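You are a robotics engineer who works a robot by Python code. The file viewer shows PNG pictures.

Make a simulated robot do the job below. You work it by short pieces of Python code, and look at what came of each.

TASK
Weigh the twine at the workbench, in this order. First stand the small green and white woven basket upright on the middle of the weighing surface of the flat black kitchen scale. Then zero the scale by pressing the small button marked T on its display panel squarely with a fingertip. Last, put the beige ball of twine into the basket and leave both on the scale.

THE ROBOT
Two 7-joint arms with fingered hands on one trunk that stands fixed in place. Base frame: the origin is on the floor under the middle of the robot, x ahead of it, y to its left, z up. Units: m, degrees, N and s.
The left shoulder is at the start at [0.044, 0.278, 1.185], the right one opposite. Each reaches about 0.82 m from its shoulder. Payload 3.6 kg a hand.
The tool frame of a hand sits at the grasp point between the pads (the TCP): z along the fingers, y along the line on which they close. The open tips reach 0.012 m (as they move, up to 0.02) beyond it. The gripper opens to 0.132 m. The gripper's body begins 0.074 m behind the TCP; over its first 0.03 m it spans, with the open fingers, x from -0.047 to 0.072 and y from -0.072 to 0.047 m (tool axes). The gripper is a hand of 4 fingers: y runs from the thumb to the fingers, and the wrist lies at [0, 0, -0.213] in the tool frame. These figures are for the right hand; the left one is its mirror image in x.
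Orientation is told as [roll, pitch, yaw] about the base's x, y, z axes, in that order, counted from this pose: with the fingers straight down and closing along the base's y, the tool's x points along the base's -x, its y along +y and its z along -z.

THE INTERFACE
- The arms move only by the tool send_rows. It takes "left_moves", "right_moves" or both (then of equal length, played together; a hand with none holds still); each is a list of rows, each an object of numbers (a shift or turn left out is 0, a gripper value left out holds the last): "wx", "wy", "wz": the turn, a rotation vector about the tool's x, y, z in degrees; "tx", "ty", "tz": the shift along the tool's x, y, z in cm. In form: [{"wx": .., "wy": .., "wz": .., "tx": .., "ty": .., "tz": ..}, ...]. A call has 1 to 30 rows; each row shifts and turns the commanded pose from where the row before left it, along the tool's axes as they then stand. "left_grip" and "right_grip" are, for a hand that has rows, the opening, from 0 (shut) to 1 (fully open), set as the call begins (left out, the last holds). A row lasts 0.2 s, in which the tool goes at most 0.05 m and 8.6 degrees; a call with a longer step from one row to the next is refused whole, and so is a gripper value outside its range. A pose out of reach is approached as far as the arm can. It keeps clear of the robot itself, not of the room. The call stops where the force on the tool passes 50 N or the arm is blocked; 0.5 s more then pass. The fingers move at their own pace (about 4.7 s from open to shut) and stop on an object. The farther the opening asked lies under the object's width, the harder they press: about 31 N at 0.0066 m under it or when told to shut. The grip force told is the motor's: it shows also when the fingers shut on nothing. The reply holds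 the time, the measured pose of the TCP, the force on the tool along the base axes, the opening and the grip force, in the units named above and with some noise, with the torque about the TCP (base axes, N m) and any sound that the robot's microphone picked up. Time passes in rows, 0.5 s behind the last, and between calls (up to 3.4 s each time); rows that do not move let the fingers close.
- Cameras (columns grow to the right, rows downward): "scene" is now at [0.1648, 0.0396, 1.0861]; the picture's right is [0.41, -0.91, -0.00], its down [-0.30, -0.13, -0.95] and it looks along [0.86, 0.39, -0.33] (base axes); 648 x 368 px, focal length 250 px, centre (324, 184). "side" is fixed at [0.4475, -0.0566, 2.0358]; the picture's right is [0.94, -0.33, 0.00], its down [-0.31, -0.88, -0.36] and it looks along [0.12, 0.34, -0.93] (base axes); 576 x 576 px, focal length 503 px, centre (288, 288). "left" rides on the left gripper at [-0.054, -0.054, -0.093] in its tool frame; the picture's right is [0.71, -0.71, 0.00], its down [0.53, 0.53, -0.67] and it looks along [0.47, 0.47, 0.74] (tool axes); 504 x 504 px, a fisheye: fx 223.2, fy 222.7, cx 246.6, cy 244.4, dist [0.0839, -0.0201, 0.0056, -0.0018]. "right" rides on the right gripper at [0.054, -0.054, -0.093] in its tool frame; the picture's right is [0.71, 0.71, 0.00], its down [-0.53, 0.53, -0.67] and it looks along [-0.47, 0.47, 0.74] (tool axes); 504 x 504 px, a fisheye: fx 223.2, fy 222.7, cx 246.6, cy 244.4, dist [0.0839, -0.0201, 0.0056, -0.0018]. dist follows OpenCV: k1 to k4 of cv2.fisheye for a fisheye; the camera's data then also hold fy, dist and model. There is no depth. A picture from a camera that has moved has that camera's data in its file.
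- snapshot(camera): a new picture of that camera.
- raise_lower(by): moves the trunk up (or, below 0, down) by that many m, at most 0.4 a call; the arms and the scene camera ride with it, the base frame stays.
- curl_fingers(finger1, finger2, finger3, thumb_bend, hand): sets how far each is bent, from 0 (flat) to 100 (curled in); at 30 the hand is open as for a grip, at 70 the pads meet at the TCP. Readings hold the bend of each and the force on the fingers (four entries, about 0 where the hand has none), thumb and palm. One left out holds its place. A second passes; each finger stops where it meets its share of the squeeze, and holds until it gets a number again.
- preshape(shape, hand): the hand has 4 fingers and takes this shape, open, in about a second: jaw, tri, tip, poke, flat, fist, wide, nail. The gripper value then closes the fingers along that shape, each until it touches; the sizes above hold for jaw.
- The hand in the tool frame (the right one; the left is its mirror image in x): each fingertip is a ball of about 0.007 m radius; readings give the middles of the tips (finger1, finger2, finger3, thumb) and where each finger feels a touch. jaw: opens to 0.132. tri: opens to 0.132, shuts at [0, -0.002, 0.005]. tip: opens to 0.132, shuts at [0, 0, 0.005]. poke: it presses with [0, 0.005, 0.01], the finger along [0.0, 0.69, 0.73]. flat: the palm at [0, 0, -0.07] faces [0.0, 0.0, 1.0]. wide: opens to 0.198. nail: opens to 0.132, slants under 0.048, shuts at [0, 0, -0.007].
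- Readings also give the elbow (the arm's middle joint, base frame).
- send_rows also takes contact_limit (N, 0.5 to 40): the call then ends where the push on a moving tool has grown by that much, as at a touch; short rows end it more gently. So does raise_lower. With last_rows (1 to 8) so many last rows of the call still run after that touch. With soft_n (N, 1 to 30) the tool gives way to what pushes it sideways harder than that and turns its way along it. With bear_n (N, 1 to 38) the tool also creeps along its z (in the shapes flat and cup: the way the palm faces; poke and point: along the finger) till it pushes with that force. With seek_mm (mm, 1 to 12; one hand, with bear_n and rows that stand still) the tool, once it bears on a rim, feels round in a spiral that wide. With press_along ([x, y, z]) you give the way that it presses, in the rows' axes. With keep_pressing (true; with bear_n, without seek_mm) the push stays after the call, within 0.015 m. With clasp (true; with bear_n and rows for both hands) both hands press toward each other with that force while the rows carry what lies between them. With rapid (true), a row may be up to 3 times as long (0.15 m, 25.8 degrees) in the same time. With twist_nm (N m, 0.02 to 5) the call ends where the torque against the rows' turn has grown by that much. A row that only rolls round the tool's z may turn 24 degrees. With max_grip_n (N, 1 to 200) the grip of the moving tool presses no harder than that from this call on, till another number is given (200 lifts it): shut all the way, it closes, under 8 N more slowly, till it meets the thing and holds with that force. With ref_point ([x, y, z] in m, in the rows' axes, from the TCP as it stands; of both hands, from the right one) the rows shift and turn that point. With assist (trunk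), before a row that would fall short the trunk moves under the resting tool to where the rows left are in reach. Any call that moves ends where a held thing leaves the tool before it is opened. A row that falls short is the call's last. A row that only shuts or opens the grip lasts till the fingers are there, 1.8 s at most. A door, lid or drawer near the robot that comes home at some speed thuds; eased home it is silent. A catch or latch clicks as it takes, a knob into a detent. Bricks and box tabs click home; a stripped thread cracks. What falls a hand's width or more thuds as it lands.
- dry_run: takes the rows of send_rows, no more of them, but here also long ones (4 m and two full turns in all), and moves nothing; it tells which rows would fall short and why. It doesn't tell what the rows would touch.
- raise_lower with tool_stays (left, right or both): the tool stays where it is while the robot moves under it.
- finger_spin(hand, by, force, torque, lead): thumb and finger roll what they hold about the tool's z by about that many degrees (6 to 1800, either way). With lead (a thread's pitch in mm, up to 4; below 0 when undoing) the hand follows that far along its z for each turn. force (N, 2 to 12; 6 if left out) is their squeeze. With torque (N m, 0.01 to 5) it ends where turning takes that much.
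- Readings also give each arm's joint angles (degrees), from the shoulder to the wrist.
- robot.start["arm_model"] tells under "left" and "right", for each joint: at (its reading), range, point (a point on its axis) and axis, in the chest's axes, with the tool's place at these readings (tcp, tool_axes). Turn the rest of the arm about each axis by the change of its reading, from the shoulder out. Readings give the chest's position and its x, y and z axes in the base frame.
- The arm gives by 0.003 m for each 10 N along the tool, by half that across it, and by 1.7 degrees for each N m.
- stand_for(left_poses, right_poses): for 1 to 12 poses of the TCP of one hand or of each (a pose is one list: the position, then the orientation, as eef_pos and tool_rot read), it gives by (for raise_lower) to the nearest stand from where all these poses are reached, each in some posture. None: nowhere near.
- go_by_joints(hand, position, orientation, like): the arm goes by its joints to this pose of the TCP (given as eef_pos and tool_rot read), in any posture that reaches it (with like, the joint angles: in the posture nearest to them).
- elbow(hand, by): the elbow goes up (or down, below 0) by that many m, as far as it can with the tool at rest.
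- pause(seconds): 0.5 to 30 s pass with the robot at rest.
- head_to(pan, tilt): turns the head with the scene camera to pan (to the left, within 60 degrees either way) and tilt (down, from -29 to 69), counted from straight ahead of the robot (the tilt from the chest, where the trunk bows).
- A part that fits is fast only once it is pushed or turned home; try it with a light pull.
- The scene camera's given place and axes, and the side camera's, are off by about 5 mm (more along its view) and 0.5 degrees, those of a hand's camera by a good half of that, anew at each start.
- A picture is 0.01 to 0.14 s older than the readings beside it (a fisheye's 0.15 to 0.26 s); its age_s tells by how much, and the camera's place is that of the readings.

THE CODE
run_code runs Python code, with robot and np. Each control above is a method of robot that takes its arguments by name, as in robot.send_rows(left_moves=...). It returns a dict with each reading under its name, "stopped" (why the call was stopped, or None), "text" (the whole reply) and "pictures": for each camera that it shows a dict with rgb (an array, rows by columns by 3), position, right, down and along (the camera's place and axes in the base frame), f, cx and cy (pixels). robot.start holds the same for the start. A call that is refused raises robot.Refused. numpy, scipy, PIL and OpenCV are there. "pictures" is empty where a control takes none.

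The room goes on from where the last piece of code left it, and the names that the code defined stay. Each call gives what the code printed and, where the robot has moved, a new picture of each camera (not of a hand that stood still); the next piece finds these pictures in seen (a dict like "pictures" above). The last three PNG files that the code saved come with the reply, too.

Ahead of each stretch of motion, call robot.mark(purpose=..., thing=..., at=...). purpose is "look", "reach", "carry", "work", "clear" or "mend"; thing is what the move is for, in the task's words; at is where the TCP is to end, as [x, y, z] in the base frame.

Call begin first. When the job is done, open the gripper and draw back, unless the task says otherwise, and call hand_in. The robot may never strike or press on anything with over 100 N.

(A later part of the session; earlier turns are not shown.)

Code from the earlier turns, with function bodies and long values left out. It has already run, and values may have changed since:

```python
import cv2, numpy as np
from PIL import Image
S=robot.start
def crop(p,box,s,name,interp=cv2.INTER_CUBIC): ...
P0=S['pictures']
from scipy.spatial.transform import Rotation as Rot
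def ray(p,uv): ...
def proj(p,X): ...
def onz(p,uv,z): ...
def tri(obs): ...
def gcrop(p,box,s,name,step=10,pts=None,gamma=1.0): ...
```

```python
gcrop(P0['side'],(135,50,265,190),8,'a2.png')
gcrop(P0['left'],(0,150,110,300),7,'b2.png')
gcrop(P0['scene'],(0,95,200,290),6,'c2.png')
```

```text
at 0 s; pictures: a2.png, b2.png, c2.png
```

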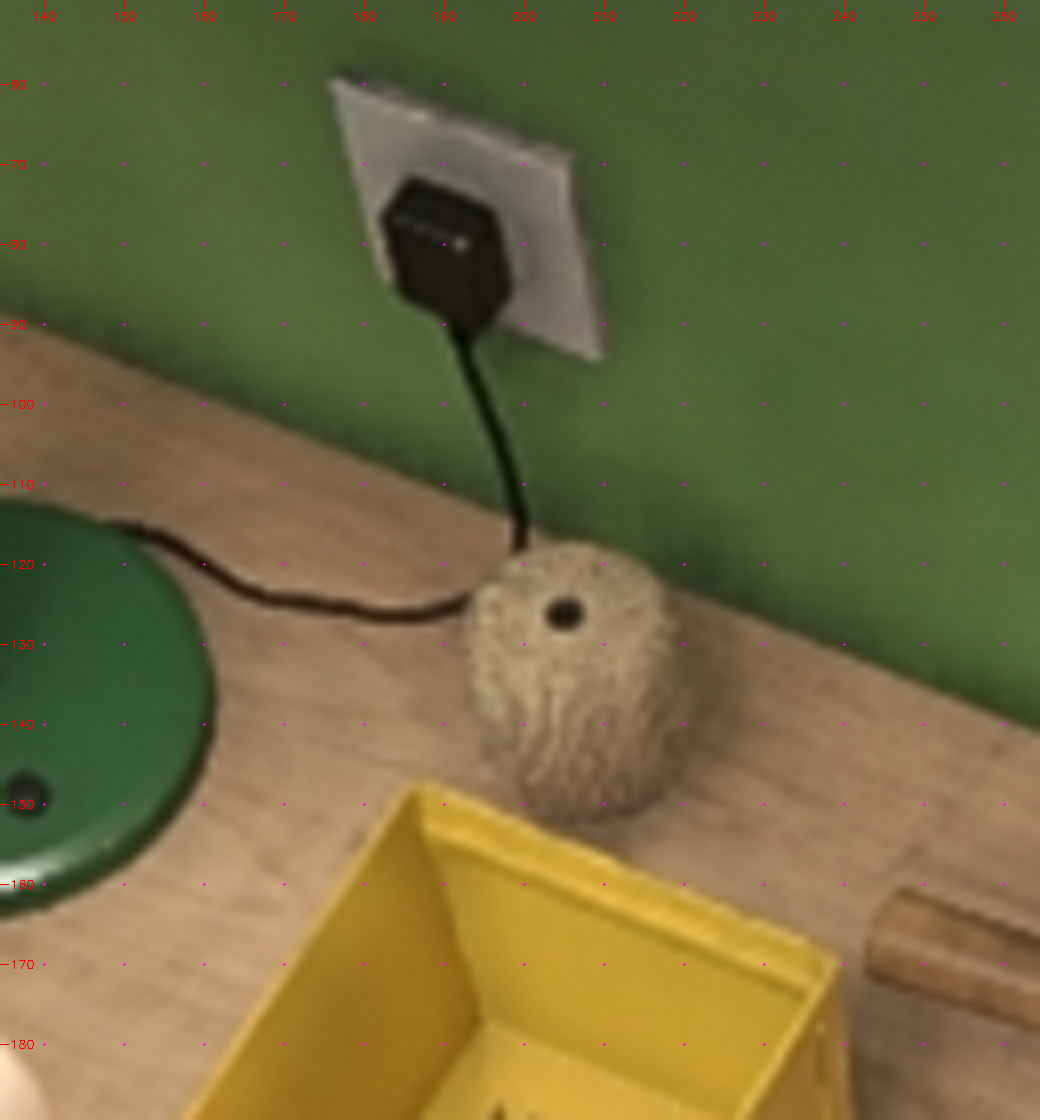

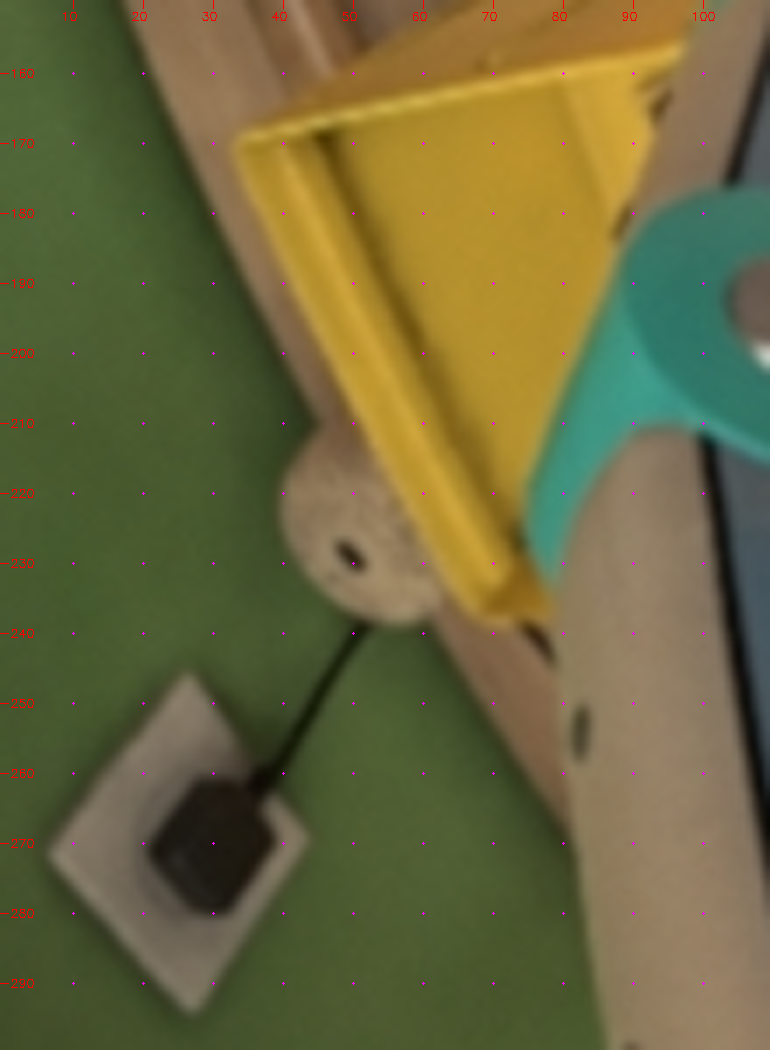

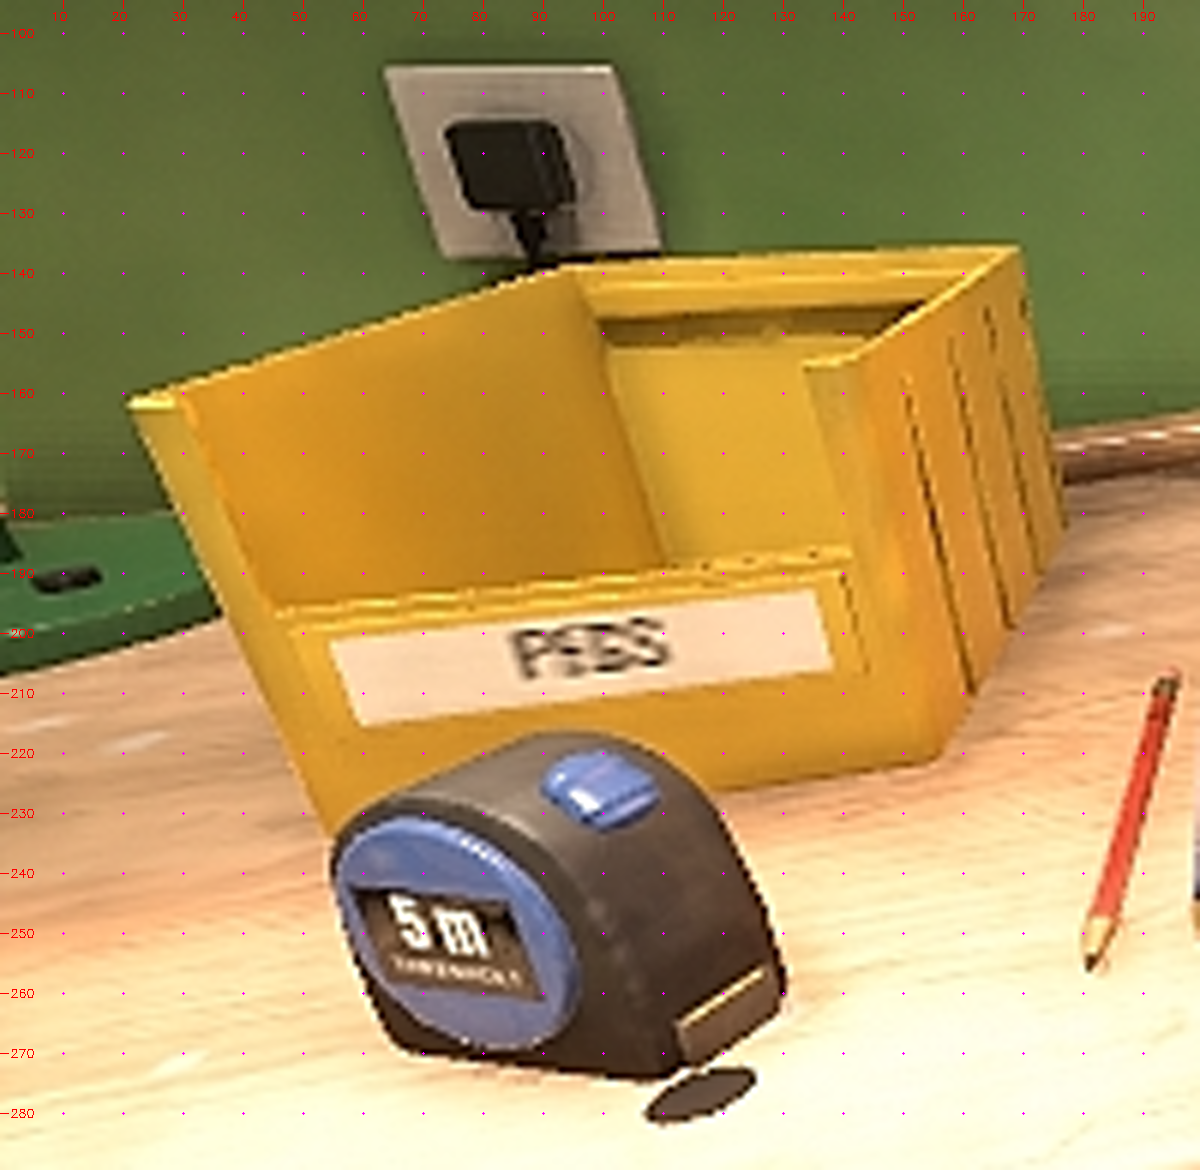

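```python
from scipy.optimize import least_squares
obs={
'h0':{'scene':(116.3,276.9),'side':(165,318.3),'left':(265,132.3)},
'h1':{'scene':(219.6,256.7),'side':(208.8,339.5),'left':(267.4,61),'right':(315.4,208.3)},
'h2':{'scene':(301.8,240.5),'side':(254.1,361.2),'right':(267.6,207.5)},
'h3':{'scene':(369,227.5),'side':(300.8,383.6),'right':(218.3,207.5)},
'h4':{'scene':(424.6,216.4),'side':(349.1,406.8),'right':(170.8,208.4)},
'h6':{'scene':(513.5,200),'side':(450.4,455.4)},
'T':{'scene':(254.6,224.4),'side':(236.1,332.9),'left':(241.7,24.8),'right':(293.6,225.8)},
'd0':{'scene':(243,206),'side':(248.3,298.8),'left':(182.5,37.2),'right':(293.7,251)},
'd1':{'scene':(256.8,204.4),'side':(258,303),'left':(181.6,20.3),'right':(284.8,250.8)},
'd2':{'scene':(260.8,218.3),'side':(246,325.8),'left':(224,16.8),'right':(287.2,233)},
'd3':{'scene':(245.7,220.8),'side':(236,321.5),'left':(224.4,33.7),'right':(297,233.2)},
'logo':{'scene':(341,198.8),'side':(314.6,343.2),'right':(224.2,242.5)},
'pr':{'scene':(181,256),'side':(194.6,323.5),'left':(256.8,91.6),'right':(333.2,215)},
'pb':{'side':(202.8,328.3),'left':(256.8,76.6),'right':(324.2,214.6)},
's0':{'scene':(63.5,105.5),'side':(175.8,59.3),'left':(27,294.8)},
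's1':{'scene':(101.3,105.3),'side':(205.5,69),'left':(6.3,271.5)},
's2':{'scene':(110,136),'side':(209.8,94.6),'left':(26.3,245.4)},
'y0':{'scene':(169,135.5),'side':(239.2,169.4),'left':(33,169.3)},
'y1':{'scene':(94,138.5),'side':(186.5,147.2),'left':(68,238.5)},
'tw':{'side':(205,126.1),'left':(49.5,228.7)},
'b0':{'scene':(415.7,161.7),'side':(376.3,376.6)},
'b1':{'scene':(450.5,153),'side':(443.2,387.7)},
'b2':{'scene':(523.3,165.5),'side':(438.8,457)},
'b3':{'scene':(490.5,177.8),'side':(370.2,444.3)},
'bb0':{'scene':(411.5,200.8),'right':(166.6,231)},
'bb3':{'scene':(481,226.3),'side':(363.6,446),'right':(140,186.8)},
'tc':{'scene':(574.6,201.7),'side':(496.5,504)},
}
def adj(p,x):
    q=dict(p); R=Rot.from_rotvec(x[3:6]).as_matrix()
    q['position']=p['position']+x[:3]
    for k in('right','down','along'): q[k]=R@p[k]
    return q
def bundle(P,obs,planes=(),sig=0.6):
    cams=list(P); names=list(obs)
    X0=np.array([tri([(P[c],np.array(uv)) for c,uv in obs[n].items()])[0] for n in names])
    def f(x):
        C={c:adj(P[c],x[6*i:6*i+6]) for i,c in enumerate(cams)}
        X=x[6*len(cams):].reshape(-1,3); r=[]
        for n,Xi in zip(names,X):
            for c,uv in obs[n].items(): r+=list((proj(C[c],Xi)-uv)/sig)
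        for i,c in enumerate(cams):
            k=0.6 if P[c].get('model')=='fisheye' else 1
            r+=list(x[6*i:6*i+3]/(0.004*k))+list(x[6*i+3:6*i+6]/np.radians(0.4*k))
        for pl in planes:
            z=np.array([X[names.index(n),2] for n in pl]); r+=list((z-z.mean())/0.0005)
        return np.array(r)
    s=least_squares(f,np.r_[np.zeros(6*len(cams)),X0.ravel()],loss='soft_l1',x_scale=0.01)
    x=s.x; C={c:adj(P[c],x[6*i:6*i+6]) for i,c in enumerate(cams)}
    X=dict(zip(names,x[6*len(cams):].reshape(-1,3)))
    D={c:x[6*i:6*i+6] for i,c in enumerate(cams)}
    for c in cams: print(c,D[c][:3],np.degrees(D[c][3:]))
    for n in names: print(n,X[n],[(c,np.round(proj(C[c],X[n])-uv,1).tolist()) for c,uv in obs[n].items()])
    return C,X,D
C0,X,D0=bundle(P0,obs,planes=[['h0','h1','h2','h3','h4','h6','tc'],['d0','d1','d2','d3','logo']])
```

```text
scene [ 0.0065 -0.0007  0.0021] [ 0.1086 -0.3327  0.1681]
right [ 0.0002  0.0001 -0.0009] [-0.035   0.0403 -0.026 ]
left [-0.0024 -0.0001 -0.0005] [-0.0194  0.1504 -0.0687]
side [0.0006 0.0006 0.0021] [-0.1669 -0.4816 -0.209 ]
h0 [0.3006 0.3822 0.8785] [('scene', [-0.2, -0.1]), ('side', [0.2, 0.1]), ('left', [0.0, -0.1])]
h1 [0.3853 0.2969 0.8785] [('scene', [0.0, 0.0]), ('side', [0.2, 0.0]), ('left', [0.1, 0.1]), ('right', [0.1, 0.1])]
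h2 [0.47   0.2119 0.8786] [('scene', [0.0, 0.2]), ('side', [0.1, -0.0]), ('right', [0.0, 0.1])]
h3 [0.5548 0.1267 0.8786] [('scene', [-0.1, 0.2]), ('side', [-0.0, -0.0]), ('right', [-0.2, 0.1])]
h4 [0.6401 0.0415 0.8786] [('scene', [0.1, 0.4]), ('side', [-0.1, -0.2]), ('right', [-0.2, 0.2])]
h6 [ 0.8104 -0.1313  0.8785] [('scene', [-0.4, -0.1]), ('side', [0.0, 0.6])]
T [0.4512 0.2864 0.8997] [('scene', [0.0, 0.2]), ('side', [0.0, -0.7]), ('left', [0.2, -0.2]), ('right', [0.1, 0.1])]
d0 [0.504  0.3571 0.8975] [('scene', [-0.1, 0.3]), ('side', [0.1, -0.1]), ('left', [-0.1, -0.1]), ('right', [0.1, -0.3])]
d1 [0.5222 0.3387 0.8975] [('scene', [0.2, -0.0]), ('side', [0.0, 0.1]), ('left', [-0.1, 0.4]), ('right', [-0.3, -0.1])]
d2 [0.4781 0.2949 0.8973] [('scene', [0.3, -0.3]), ('side', [0.1, -0.3]), ('left', [0.2, 0.2]), ('right', [0.1, 0.0])]
d3 [0.4598 0.3129 0.8973] [('scene', [-0.3, -0.3]), ('side', [0.4, -0.4]), ('left', [0.3, -0.2]), ('right', [0.1, -0.2])]
logo [0.6158 0.2016 0.8974] [('scene', [-0.0, -0.0]), ('side', [0.0, -0.1]), ('right', [-0.1, -0.2])]
pr [0.3618 0.3442 0.8812] [('scene', [0.0, -0.1]), ('side', [-0.7, 0.8]), ('left', [-0.4, -0.0]), ('right', [-0.1, 0.0])]
pb [0.3789 0.3268 0.8813] [('side', [-0.0, 0.3]), ('left', [-0.1, 0.1]), ('right', [-0.0, 0.1])]
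s0 [0.5192 0.9519 1.074 ] [('scene', [-0.2, -0.2]), ('side', [0.1, -0.1]), ('left', [0.0, -0.3])]
s1 [0.5793 0.8993 1.0731] [('scene', [0.2, 0.1]), ('side', [-0.3, 0.0]), ('left', [-0.1, 0.1])]
s2 [0.5783 0.8955 0.9896] [('scene', [0.1, -0.0]), ('side', [0.1, -0.0]), ('left', [0.2, 0.2])]
y0 [0.5794 0.6406 1.0048] [('scene', [-0.0, 0.1]), ('side', [0.1, 0.2]), ('left', [-0.1, 0.1])]
y1 [0.4748 0.745  1.0052] [('scene', [0.0, 0.0]), ('side', [-0.7, -0.0]), ('left', [-0.3, -0.3])]
tw [0.542  0.8343 0.9512] [('side', [0.2, 0.0]), ('left', [0.1, 0.2])]
b0 [0.7039 0.0732 0.9681] [('scene', [0.1, 0.0]), ('side', [-0.0, -0.1])]
b1 [0.8289 0.005  0.9684] [('scene', [0.5, 0.1]), ('side', [-0.1, -0.5])]
b2 [ 0.7594 -0.1196  0.9676] [('scene', [-0.1, -0.0]), ('side', [0.0, 0.1])]
b3 [ 0.6384 -0.049   0.9675] [('scene', [0.4, 0.1]), ('side', [-0.1, -0.8])]
bb0 [0.7084 0.0725 0.8801] [('scene', [0.0, 0.0]), ('right', [0.0, 0.0])]
bb3 [ 0.6384 -0.05    0.8797] [('scene', [-0.2, -0.2]), ('side', [0.3, 0.7]), ('right', [0.4, -0.1])]
tc [ 0.8595 -0.2525  0.8784] [('scene', [-0.2, -0.8]), ('side', [-0.1, 0.5])]
at 0 s; pictures: none, as the robot has not moved
```

```python
U=np.array([1,-1,0])/2**.5; V=np.array([1,1,0])/2**.5; Z=np.array([0,0,1.])
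def uvz(X): X=np.array(X); return np.array([X@U,X@V,X[2]])
def W(u,v,z): return u*U+v*V+z*Z
def projN(p,Xs):
    d=Xs-p['position']; c=np.stack([d@p['right'],d@p['down'],d@p['along']],-1)
    if p.get('model')=='fisheye':
        r=np.hypot(c[...,0],c[...,1]); t=np.arctan2(r,c[...,2]); k=p['dist']
        td=t*(1+k[0]*t**2+k[1]*t**4+k[2]*t**6+k[3]*t**8)
        return np.stack([p['cx']+p['f']*td*c[...,0]/r,p['cy']+p['fy']*td*c[...,1]/r],-1)
    return np.stack([p['cx']+p['f']*c[...,0]/c[...,2],p['cy']+p['f']*c[...,1]/c[...,2]],-1)
def rect(p,u0,u1,v0,v1,z,res=0.0004,step=0.02,gamma=1,pts=()):
    us=np.arange(u0,u1,res); vs=np.arange(v1,v0,-res)
    uu,vv=np.meshgrid(us,vs); Xs=uu[...,None]*U+vv[...,None]*V+z*Z
    m=projN(p,Xs).astype(np.float32)
    im=cv2.remap(p['rgb'],m[...,0],m[...,1],cv2.INTER_CUBIC)
    if gamma!=1: im=(255*(im/255.)**gamma).astype(np.uint8)
    for u in np.arange(np.ceil(u0/step)*step,u1,step):
        x=int((u-u0)/res); cv2.putText(im,'%.2f'%u,(x-14,12),0,0.35,(255,0,0),1)
        for v in np.arange(np.ceil(v0/step)*step,v1,step):
            cv2.circle(im,(x,int((v1-v)/res)),1,(255,0,255),-1)
    for v in np.arange(np.ceil(v0/step)*step,v1,step): cv2.putText(im,'%.2f'%v,(2,int((v1-v)/res)+4),0,0.35,(255,0,0),1)
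    for q in pts:
        q=uvz(q); cv2.circle(im,(int((q[0]-u0)/res),int((v1-q[1])/res)),3,(0,255,255),-1)
    return im
for n in X: print(n,uvz(X[n]))
Image.fromarray(np.hstack([rect(C0['side'],0.06,0.35,0.45,0.70,0.8974,gamma=.6),rect(C0['right'],0.06,0.35,0.45,0.70,0.8974,gamma=.6)])).save('a.png')
Image.fromarray(rect(C0['side'],-0.8,0.9,0.3,1.3,0.8785,res=0.0011,step=0.1)).save('b.png')
gcrop(P0['scene'],(300,270,460,368),8,'c.png')
```

```text
h0 [-0.0577  0.4828  0.8785]
h1 [0.0625 0.4824 0.8785]
h2 [0.1825 0.4822 0.8786]
h3 [0.3027 0.4819 0.8786]
h4 [0.4232 0.4819 0.8786]
h6 [0.6659 0.4802 0.8785]
T [0.1165 0.5216 0.8997]
d0 [0.1039 0.6088 0.8975]
d1 [0.1298 0.6087 0.8975]
d2 [0.1295 0.5466 0.8973]
d3 [0.1039 0.5464 0.8973]
logo [0.2929 0.578  0.8974]
pr [0.0124 0.4992 0.8812]
pb [0.0368 0.499  0.8813]
s0 [-0.306   1.0402  1.074 ]
s1 [-0.2263  1.0455  1.0731]
s2 [-0.2243  1.0422  0.9896]
y0 [-0.0432  0.8627  1.0048]
y1 [-0.1911  0.8625  1.0052]
tw [-0.2067  0.9732  0.9512]
b0 [0.446  0.5495 0.9681]
b1 [0.5826 0.5897 0.9684]
b2 [0.6215 0.4524 0.9676]
b3 [0.486  0.4168 0.9675]
bb0 [0.4496 0.5522 0.8801]
bb3 [0.4867 0.4161 0.8797]
tc [0.7863 0.4292 0.8784]
at 0 s; pictures: a.png, b.png, c.png
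```

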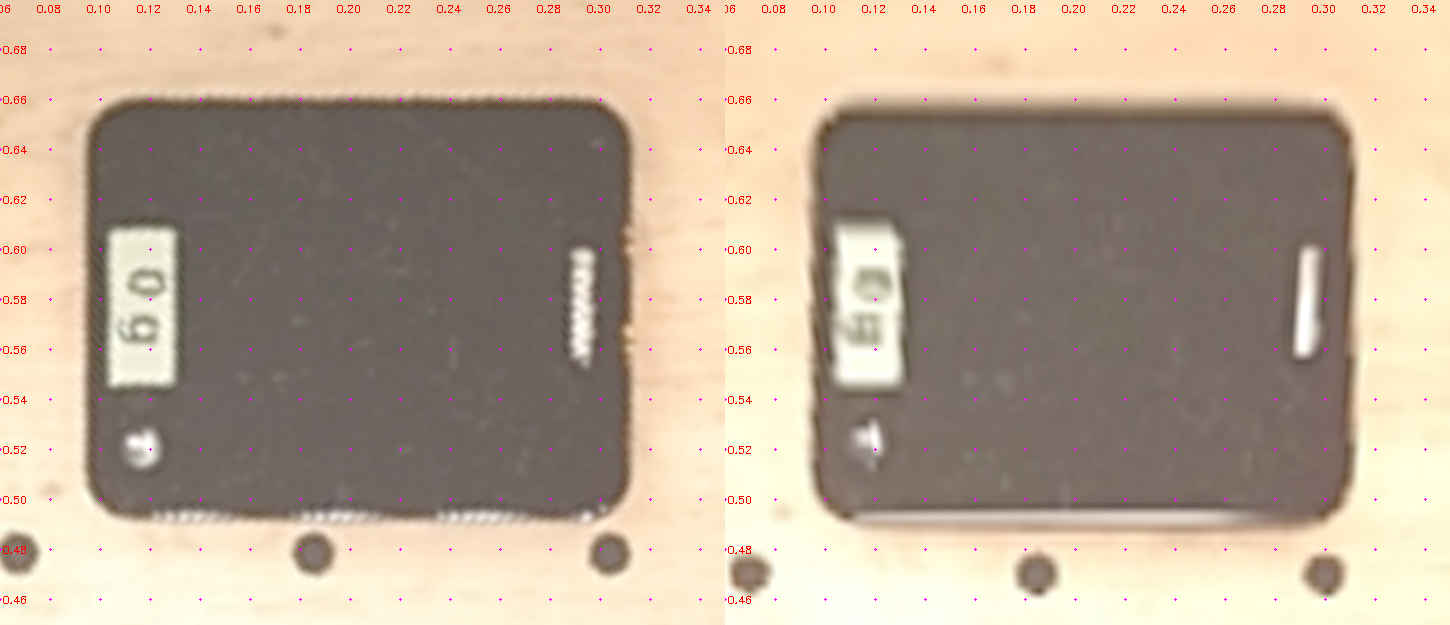

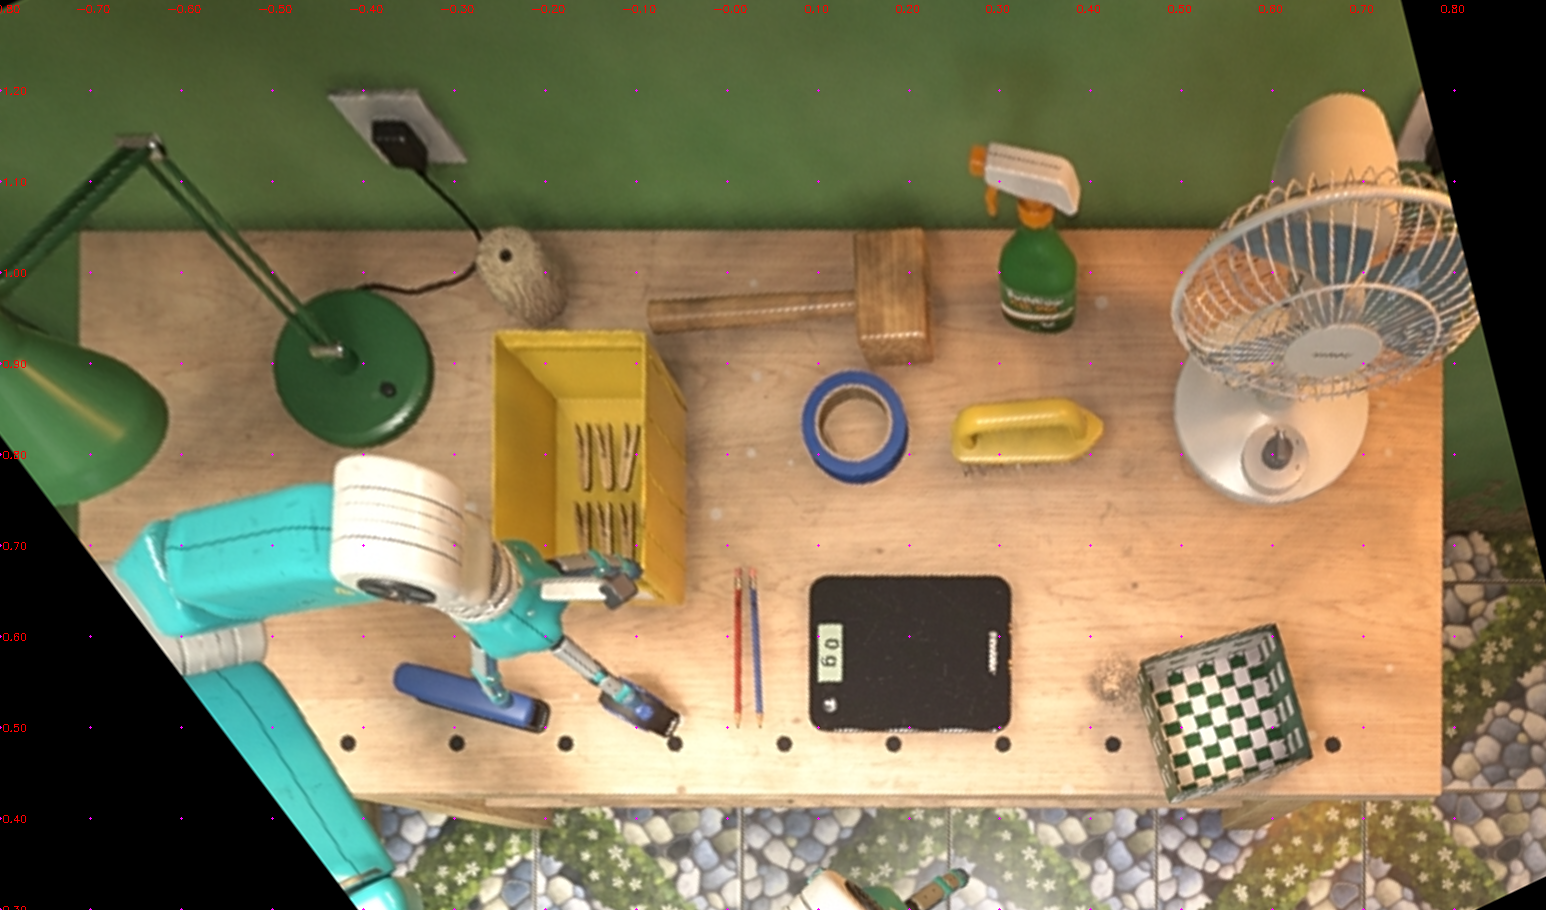

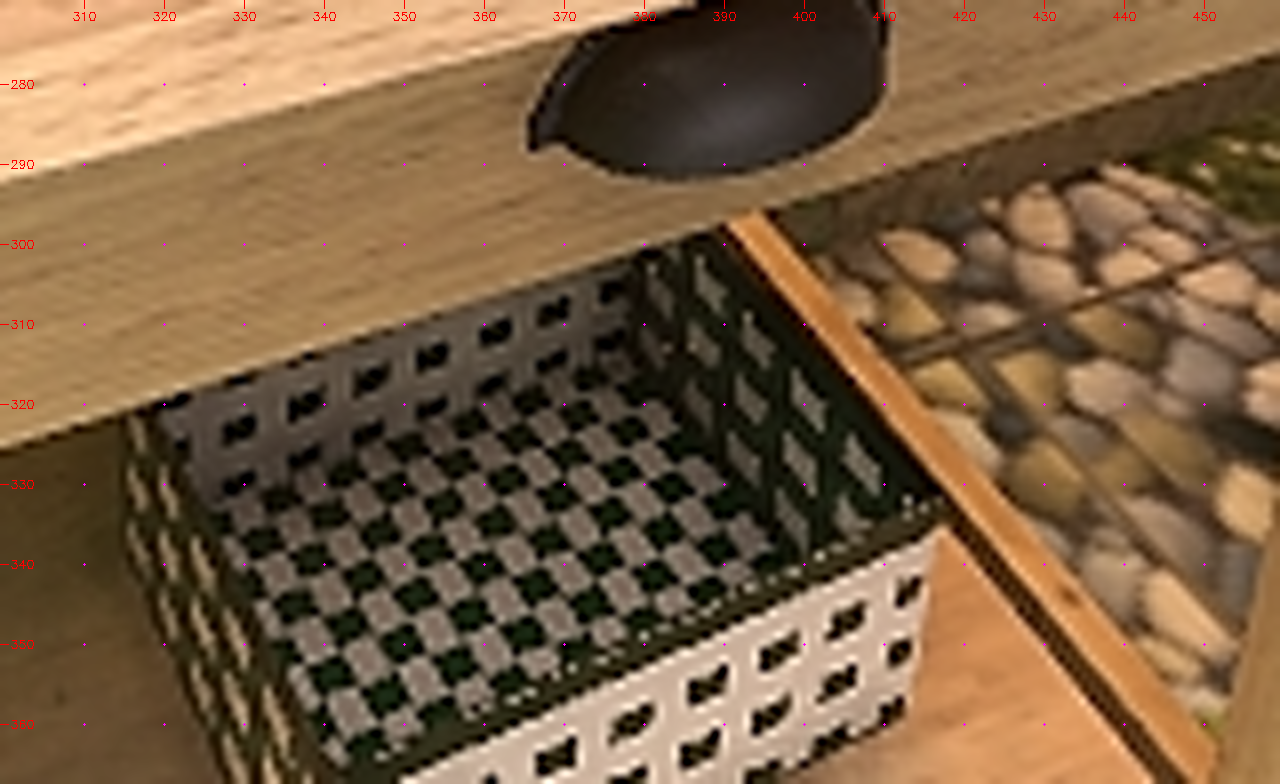

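```python
R0=np.diag([-1.,1,-1])
def R_of(rpy): return Rot.from_euler('xyz',rpy,degrees=True).as_matrix()@R0
def rpy_of(R): return Rot.from_matrix(R@R0.T).as_euler('xyz',degrees=True)
def ori(yaw,tilt=0,az=0):
    # fingers lean by tilt toward azimuth az
    a=np.radians(az); ax=np.array([np.sin(a),-np.cos(a),0])
    return Rot.from_rotvec(ax*np.radians(tilt)).as_matrix()@R_of([0,0,yaw])
print(ori(0,30,0)[:,2])
def pose(p,R): return [float(x) for x in list(p)+list(rpy_of(R))]
tw=np.array([0.542,0.8343,0.92])
for t in (0,15,25,35,45):
    r=robot.stand_for(left_poses=[pose(tw,ori(0,t,48))]); print('twine',t,r['text'])
for t in (0,15,25,35):
    r=robot.stand_for(right_poses=[pose([0.699,-0.084,0.945],ori(15,t,15))]); print('basket',t,r['text'])
    r=robot.stand_for(right_poses=[pose([0.733,-0.023,0.935],ori(-28,t,15))]); print('basket c',t,r['text'])
print(r)
```

```text
[ 0.5    0.    -0.866]
twine 0 by: None
twine 15 by: None
twine 25 by: None
twine 35 by: None
twine 45 by: None
basket 0 by: None
basket c 0 by: None
basket 15 by: None
basket c 15 by: None
basket 25 by: None
basket c 25 by: None
basket 35 by: -0.1
basket c 35 by: None
{'stopped': None, 'text': 'by: None', 'by': None, 'pictures': {}}
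at 0 s; pictures: scene, side
```

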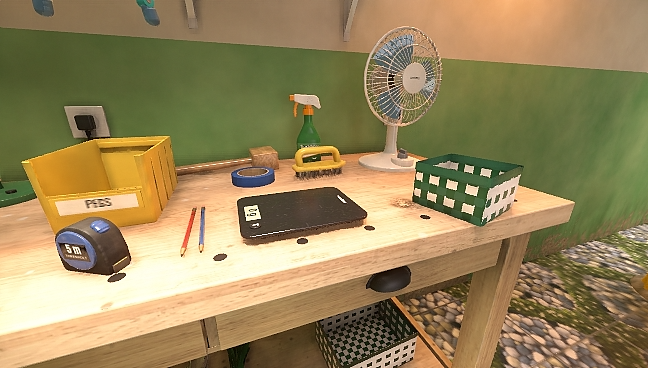

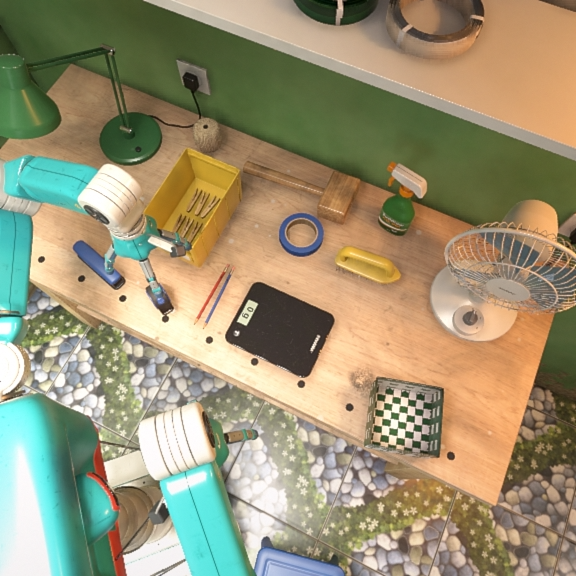

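```python
import time
t0=time.time()
for az in (48,35,60):
  for t in (50,55,60,65,70,80,90):
    r=robot.stand_for(left_poses=[pose(tw+[0,0,0.01],ori(0,t,az))]); print('twine',az,t,r['text'])
print(time.time()-t0)
AM=S['arm_model']
def fk(hand,q,chest,full=False):
    m=AM[hand]; R=np.eye(3); t=np.zeros(3); pts=[]
    for i in range(7):
        a=np.array(m['axis'][i]); a=a/np.linalg.norm(a); p=np.array(m['point'][i])
        pts.append(R@p+t)
        Ri=Rot.from_rotvec(a*np.radians(q[i]-m['at'][i])).as_matrix()
        t=R@(p-Ri@p)+t; R=R@Ri
    cp,cR=chest
    P=cR@(R@np.array(m['tcp'])+t)+cp; RR=cR@R@np.array(m['tool_axes']).T
    if full: return P,RR,[cR@p+cp for p in pts]
    return P,RR
def chest_of(r): return np.array(r['chest position']),np.array(r['chest axes']).T
for h in('left','right'):
    P,RR,pts=fk(h,S[h+'_joint angles'],chest_of(S),True); print(P,S[h+'_eef_pos'],rpy_of(RR)); print(np.array(pts)); print(np.linalg.norm(pts[3]-pts[1]),np.linalg.norm(pts[5]-pts[3]))
```

```text
twine 48 50 by: -0.2
twine 48 55 by: -0.2
twine 48 60 by: -0.2
twine 48 65 by: -0.2
twine 48 70 by: -0.2
twine 48 80 by: -0.3
twine 48 90 by: -0.3
twine 35 50 by: None
twine 35 55 by: -0.2
twine 35 60 by: -0.2
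twine 35 65 by: -0.2
twine 35 70 by: -0.2
twine 35 80 by: -0.3
twine 35 90 by: -0.3
twine 60 50 by: None
twine 60 55 by: -0.2
twine 60 60 by: -0.2
twine 60 65 by: -0.2
twine 60 70 by: -0.2
twine 60 80 by: -0.3
twine 60 90 by: -0.3
3.052196502685547
[0.3389 0.3904 1.1925] [0.3409, 0.3903, 1.1903] [-0.0442 -0.1172  0.0677]
[[0.0236 0.2146 1.1701]
 [0.0435 0.278  1.1846]
 [0.0681 0.3659 1.2055]
 [0.1475 0.561  1.2703]
 [0.219  0.5212 1.3216]
 [0.3385 0.3905 1.4054]
 [0.3386 0.3905 1.3504]]
0.31342527657491676 0.28946891589012586
[0.3525 0.023  1.2463] [0.3545, 0.0233, 1.2454] [-0.011  -0.0241 -0.0441]
[[ 0.0236 -0.2146  1.1702]
 [ 0.0427 -0.2742  1.1967]
 [ 0.1289 -0.27    1.2329]
 [ 0.3243 -0.2333  1.3278]
 [ 0.352  -0.1542  1.3759]
 [ 0.3523  0.023   1.4593]
 [ 0.3524  0.023   1.4043]]
0.31337651665837873 0.2894474700821362
at 0 s; pictures: scene, side
```

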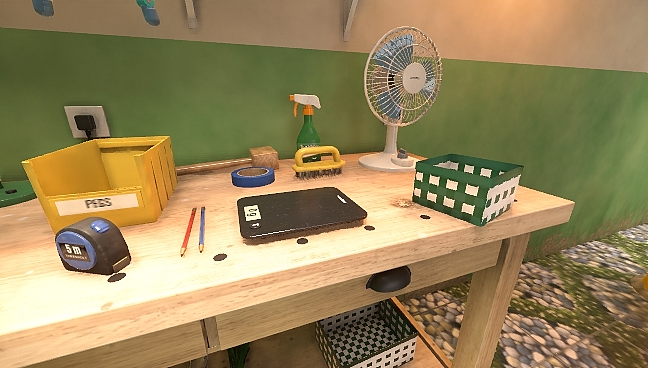

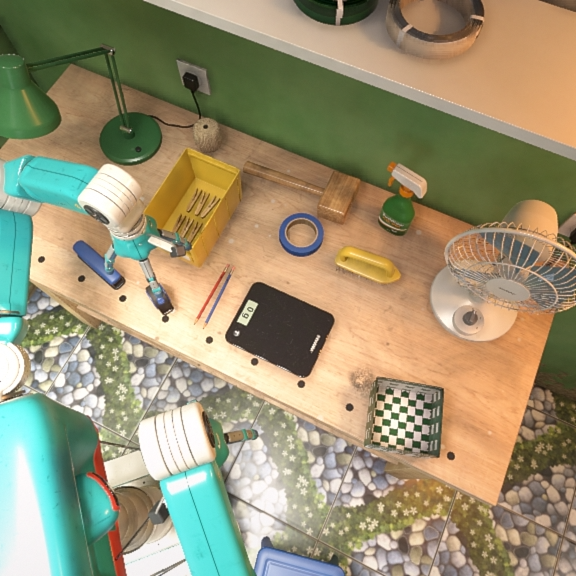

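```python
def row(p0,Ra,p1,Rb):
    t=Ra.T@(np.array(p1)-p0)*100; w=Rot.from_matrix(Ra.T@Rb).as_rotvec(degrees=True)
    return dict(tx=float(t[0]),ty=float(t[1]),tz=float(t[2]),wx=float(w[0]),wy=float(w[1]),wz=float(w[2]))
cur={h:(np.array(S[h+'_eef_pos']),R_of(S[h+'_tool_rot'])) for h in('left','right')}
for t in (30,40,45,50,55,60):
    r=robot.dry_run(left_moves=[row(*cur['left'],tw+[0,0,0.01],ori(0,t,48))]); print(t,r['text'])
print(r.keys())
for t in (0,15,25,35):
    r=robot.dry_run(right_moves=[row(*cur['right'],[0.699,-0.084,0.945],ori(15,t,15))]); print(t,r['text'])
```

```text
30 left hand would fall short: row 1 (row 1: the arm is stretched; short by 0.057 m and 3.0 degrees; no clear posture reaches the last pose from here; with assist the robot looks for a place from which the rows are in reach)
left fingertips at the last pose, as now bent (base frame): [[0.611, 0.831, 0.951], [0.537, 0.903, 0.954], [0.473, 0.841, 0.902], [0.547, 0.768, 0.9]]
40 left hand would fall short: row 1 (row 1: the arm is stretched; short by 0.016 m and 1.0 degrees; the last pose is in reach with the trunk moved by -0.1 m; with assist the robot looks for a place from which the rows are in reach)
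left fingertips at the last pose, as now bent (base frame): [[0.608, 0.828, 0.959], [0.534, 0.9, 0.962], [0.477, 0.845, 0.896], [0.551, 0.773, 0.892]]
45 every row is in reach
left fingertips at the last pose, as now bent (base frame): [[0.606, 0.826, 0.962], [0.532, 0.898, 0.966], [0.479, 0.847, 0.893], [0.553, 0.775, 0.889]]
50 every row is in reach
left fingertips at the last pose, as now bent (base frame): [[0.604, 0.824, 0.965], [0.53, 0.895, 0.969], [0.482, 0.85, 0.89], [0.556, 0.778, 0.886]]
55 every row is in reach
left fingertips at the last pose, as now bent (base frame): [[0.602, 0.822, 0.968], [0.528, 0.893, 0.973], [0.484, 0.852, 0.888], [0.559, 0.781, 0.884]]
60 every row is in reach
left fingertips at the last pose, as now bent (base frame): [[0.6, 0.819, 0.971], [0.525, 0.89, 0.975], [0.487, 0.855, 0.886], [0.561, 0.784, 0.882]]
dict_keys(['stopped', 'text', 'every row is in reach', 'left fingertips at the last pose, as now bent (base frame)', 'pictures'])
0 right hand would fall short: row 1 (row 1: the arm is stretched; short by 0.126 m and 4.0 degrees; no clear posture reaches the last pose from here; with assist the robot looks for a place from which the rows are in reach)
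right fingertips at the last pose, as now bent (base frame): [[0.628, -0.103, 0.941], [0.679, -0.014, 0.941], [0.767, -0.065, 0.941], [0.716, -0.155, 0.941]]
15 right hand would fall short: row 1 (row 1: the arm is stretched; short by 0.04 m and 2.0 degrees; no clear posture reaches the last pose from here; it does with the tool turned by [8.0, -29.0, 0.0] degrees about the base axes; with assist the robot looks for a place from which the rows are in reach)
right fingertips at the last pose, as now bent (base frame): [[0.632, -0.102, 0.923], [0.68, -0.014, 0.941], [0.766, -0.066, 0.96], [0.718, -0.154, 0.941]]
25 every row is in reach
right fingertips at the last pose, as now bent (base frame): [[0.637, -0.1, 0.911], [0.681, -0.014, 0.942], [0.763, -0.067, 0.972], [0.718, -0.154, 0.942]]
35 every row is in reach
right fingertips at the last pose, as now bent (base frame): [[0.643, -0.099, 0.901], [0.682, -0.014, 0.942], [0.757, -0.068, 0.983], [0.719, -0.154, 0.942]]
at 0 s; pictures: scene, side
```

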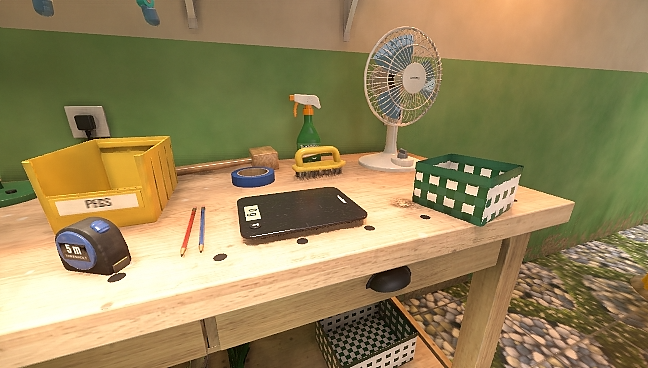

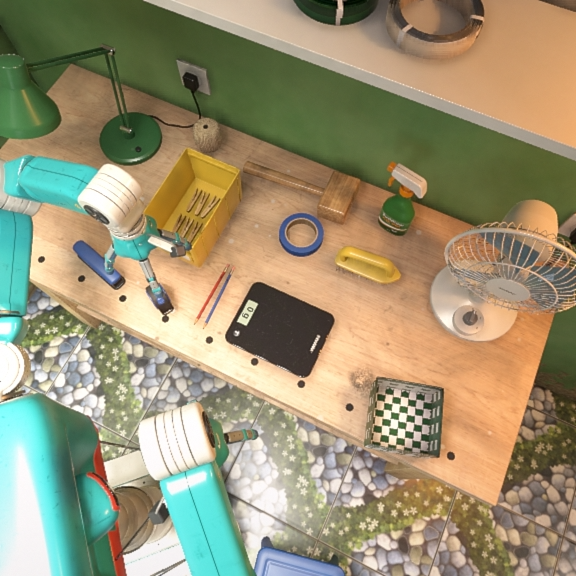

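```python
def dr(hand,p,R):
    r=robot.dry_run(**{hand+'_moves':[row(*cur[hand],p,R)]}); return r['text'].split('\n')[0].replace('; with assist the robot looks for a place from which the rows are in reach','')
for t in (30,32,34,36,38,40,42,44):
    print(t,dr('left',tw+[0,0,0.005],ori(0,t,48)))
# horizontal hand, reach as function of height
d=np.array([np.cos(np.radians(48)),np.sin(np.radians(48)),0])
for z in (1.3,1.185,1.085,0.985,0.885,0.785):
    for L in (0.80,0.815,0.83,0.845,0.86):
        print(z,L,dr('left',np.array([0.044,0.278,z])+L*d,ori(0,90,48))[40:170])
```

```text
30 left hand would fall short: row 1 (row 1: the arm is stretched; short by 0.057 m and 3.0 degrees; no clear posture reaches the last pose from here)
32 left hand would fall short: row 1 (row 1: the arm is stretched; short by 0.05 m and 3.0 degrees; no clear posture reaches the last pose from here)
34 left hand would fall short: row 1 (row 1: the arm is stretched; short by 0.04 m and 2.0 degrees; no clear posture reaches the last pose from here)
36 left hand would fall short: row 1 (row 1: the arm is stretched; short by 0.033 m and 2.0 degrees; no clear posture reaches the last pose from here)
38 left hand would fall short: row 1 (row 1: the arm is stretched; short by 0.024 m and 2.0 degrees; no clear posture reaches the last pose from here)
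40 left hand would fall short: row 1 (row 1: the arm is stretched; short by 0.018 m and 1.0 degrees; the last pose is in reach with the trunk moved by -0.1 m)
42 left hand would fall short: row 1 (row 1: the arm is stretched; short by 0.011 m and 1.0 degrees; the last pose is in reach with the trunk moved by -0.05 m)
44 left hand would fall short: row 1 (row 1: the arm is stretched; short by 0.004 m and 0.0 degrees; the last pose is in reach with the trunk moved by -0.05 m)
1.3 0.8 
1.3 0.815 : the arm is stretched; short by 0.011 m and 2.0 degrees; the last pose is in reach with the trunk moved by 0.1 m)
1.3 0.83 : the arm is stretched; short by 0.029 m and 4.0 degrees; no clear posture reaches the last pose from here)
1.3 0.845 : the arm is stretched; short by 0.047 m and 7.0 degrees; no clear posture reaches the last pose from here)
1.3 0.86 : the arm is stretched; short by 0.066 m and 10.0 degrees; no clear posture reaches the last pose from here)
1.185 0.8 : joint 5 at its end (1 is at the shoulder); short by 0.028 m and 5.0 degrees; another posture of the arm reaches the last pose)
1.185 0.815 : joint 5 at its end (1 is at the shoulder); short by 0.019 m and 4.0 degrees; another posture of the arm reaches the last pose)
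1.185 0.83 : the arm is stretched; short by 0.014 m and 2.0 degrees; no clear posture reaches the last pose from here)
1.185 0.845 : the arm is stretched; short by 0.03 m and 5.0 degrees; no clear posture reaches the last pose from here)
1.185 0.86 : the arm is stretched; short by 0.047 m and 7.0 degrees; no clear posture reaches the last pose from here)
1.085 0.8 : joint 5 at its end (1 is at the shoulder); short by 0.075 m and 12.0 degrees; another posture of the arm reaches the last pose)
1.085 0.815 : joint 5 at its end (1 is at the shoulder); short by 0.075 m and 12.0 degrees; the last pose is in reach with the trunk moved by 
1.085 0.83 : joint 5 at its end (1 is at the shoulder); short by 0.072 m and 11.0 degrees; no clear posture reaches the last pose from here)
1.085 0.845 : joint 5 at its end (1 is at the shoulder); short by 0.068 m and 10.0 degrees; no clear posture reaches the last pose from here)
1.085 0.86 : joint 5 at its end (1 is at the shoulder); short by 0.05 m and 7.0 degrees; no clear posture reaches the last pose from here)
0.985 0.8 : joint 5 at its end (1 is at the shoulder); short by 0.12 m and 19.0 degrees; the last pose is in reach with the trunk moved by -
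0.985 0.815 : joint 5 at its end (1 is at the shoulder); short by 0.12 m and 19.0 degrees; the last pose is in reach with the trunk moved by -
0.985 0.83 : joint 5 at its end (1 is at the shoulder); short by 0.119 m and 18.0 degrees; the last pose is in reach with the trunk moved by 
0.985 0.845 : joint 5 at its end (1 is at the shoulder); short by 0.117 m and 18.0 degrees; no clear posture reaches the last pose from here)
0.985 0.86 : joint 5 at its end (1 is at the shoulder); short by 0.118 m and 17.0 degrees; no clear posture reaches the last pose from here)
0.885 0.8 : joint 5 at its end (1 is at the shoulder); short by 0.166 m and 25.0 degrees; the last pose is in reach with the trunk moved by 
0.885 0.815 : joint 5 at its end (1 is at the shoulder); short by 0.166 m and 24.0 degrees; the last pose is in reach with the trunk moved by 
0.885 0.83 : joint 5 at its end (1 is at the shoulder); short by 0.161 m and 24.0 degrees; the last pose is in reach with the trunk moved by 
0.885 0.845 : joint 5 at its end (1 is at the shoulder); short by 0.166 m and 23.0 degrees; the last pose is in reach with the trunk moved by 
0.885 0.86 : joint 5 at its end (1 is at the shoulder); short by 0.165 m and 22.0 degrees; no clear posture reaches the last pose from here)
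0.785 0.8 : joint 5 at its end (1 is at the shoulder); short by 0.215 m and 29.0 degrees; the last pose is in reach with the trunk moved by 
0.785 0.815 : joint 5 at its end (1 is at the shoulder); short by 0.216 m and 29.0 degrees; the last pose is in reach with the trunk moved by 
0.785 0.83 : joint 5 at its end (1 is at the shoulder); short by 0.215 m and 28.0 degrees; the last pose is in reach with the trunk moved by 
0.785 0.845 : joint 5 at its end (1 is at the shoulder); short by 0.214 m and 28.0 degrees; the last pose is in reach with the trunk moved by 
0.785 0.86 : joint 5 at its end (1 is at the shoulder); short by 0.213 m and 27.0 degrees; the last pose is in reach with the trunk moved by
at 0 s; pictures: scene, side
```

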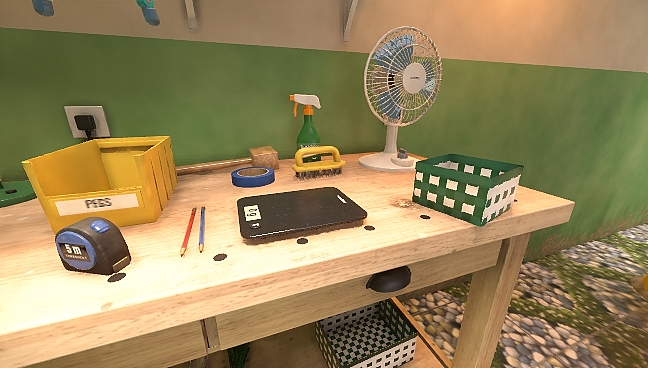

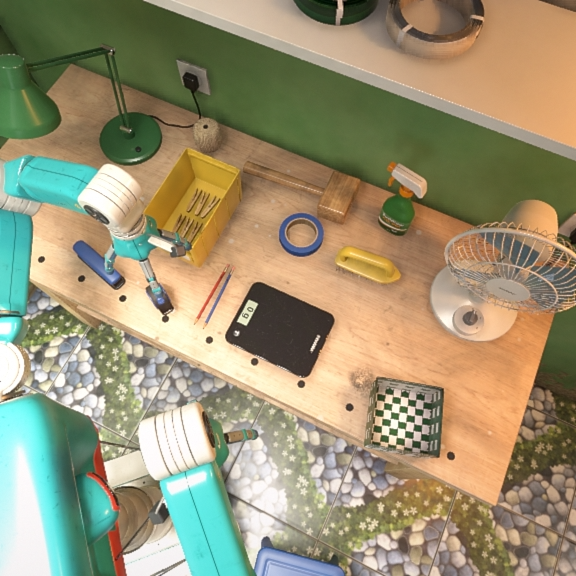

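```python
gcrop(P0['side'],(0,30,210,330),5,'a.png')
gcrop(P0['left'],(20,290,140,420),7,'b.png',gamma=.7)
gcrop(P0['right'],(360,230,504,460),6,'c.png',gamma=.8)
J,e=tri([(C0['side'],np.array([108,49.5])),(C0['left'],np.array([65.5,350]))]); print(J,uvz(J),e)
for z in (1.1,1.15,1.2,1.25,1.3,1.35):
    print(z,[uvz(onz(C0['side'],p,z))[:2] for p in [(60,116),(25,138),(10,60),(28,69)]])
```

```text
[0.3745 0.9499 1.1511] [-0.4068  0.9365  1.1511] [array([ 0.2, -0.1]), array([0.2, 0.1])]
1.1 [array([-0.4411,  0.758 ]), array([-0.4763,  0.6733]), array([-0.6436,  0.8434]), array([-0.5885,  0.8394])]
1.15 [array([-0.3985,  0.7323]), array([-0.4319,  0.6522]), array([-0.5903,  0.8132]), array([-0.5382,  0.8095])]
1.2 [array([-0.356 ,  0.7067]), array([-0.3875,  0.6311]), array([-0.537,  0.783]), array([-0.4878,  0.7795])]
1.25 [array([-0.3135,  0.6811]), array([-0.3431,  0.61  ]), array([-0.4837,  0.7528]), array([-0.4374,  0.7495])]
1.3 [array([-0.271 ,  0.6555]), array([-0.2987,  0.5889]), array([-0.4304,  0.7227]), array([-0.387 ,  0.7196])]
1.35 [array([-0.2285,  0.6298]), array([-0.2543,  0.5678]), array([-0.3771,  0.6925]), array([-0.3366,  0.6896])]
at 0 s; pictures: a.png, b.png, c.png
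```

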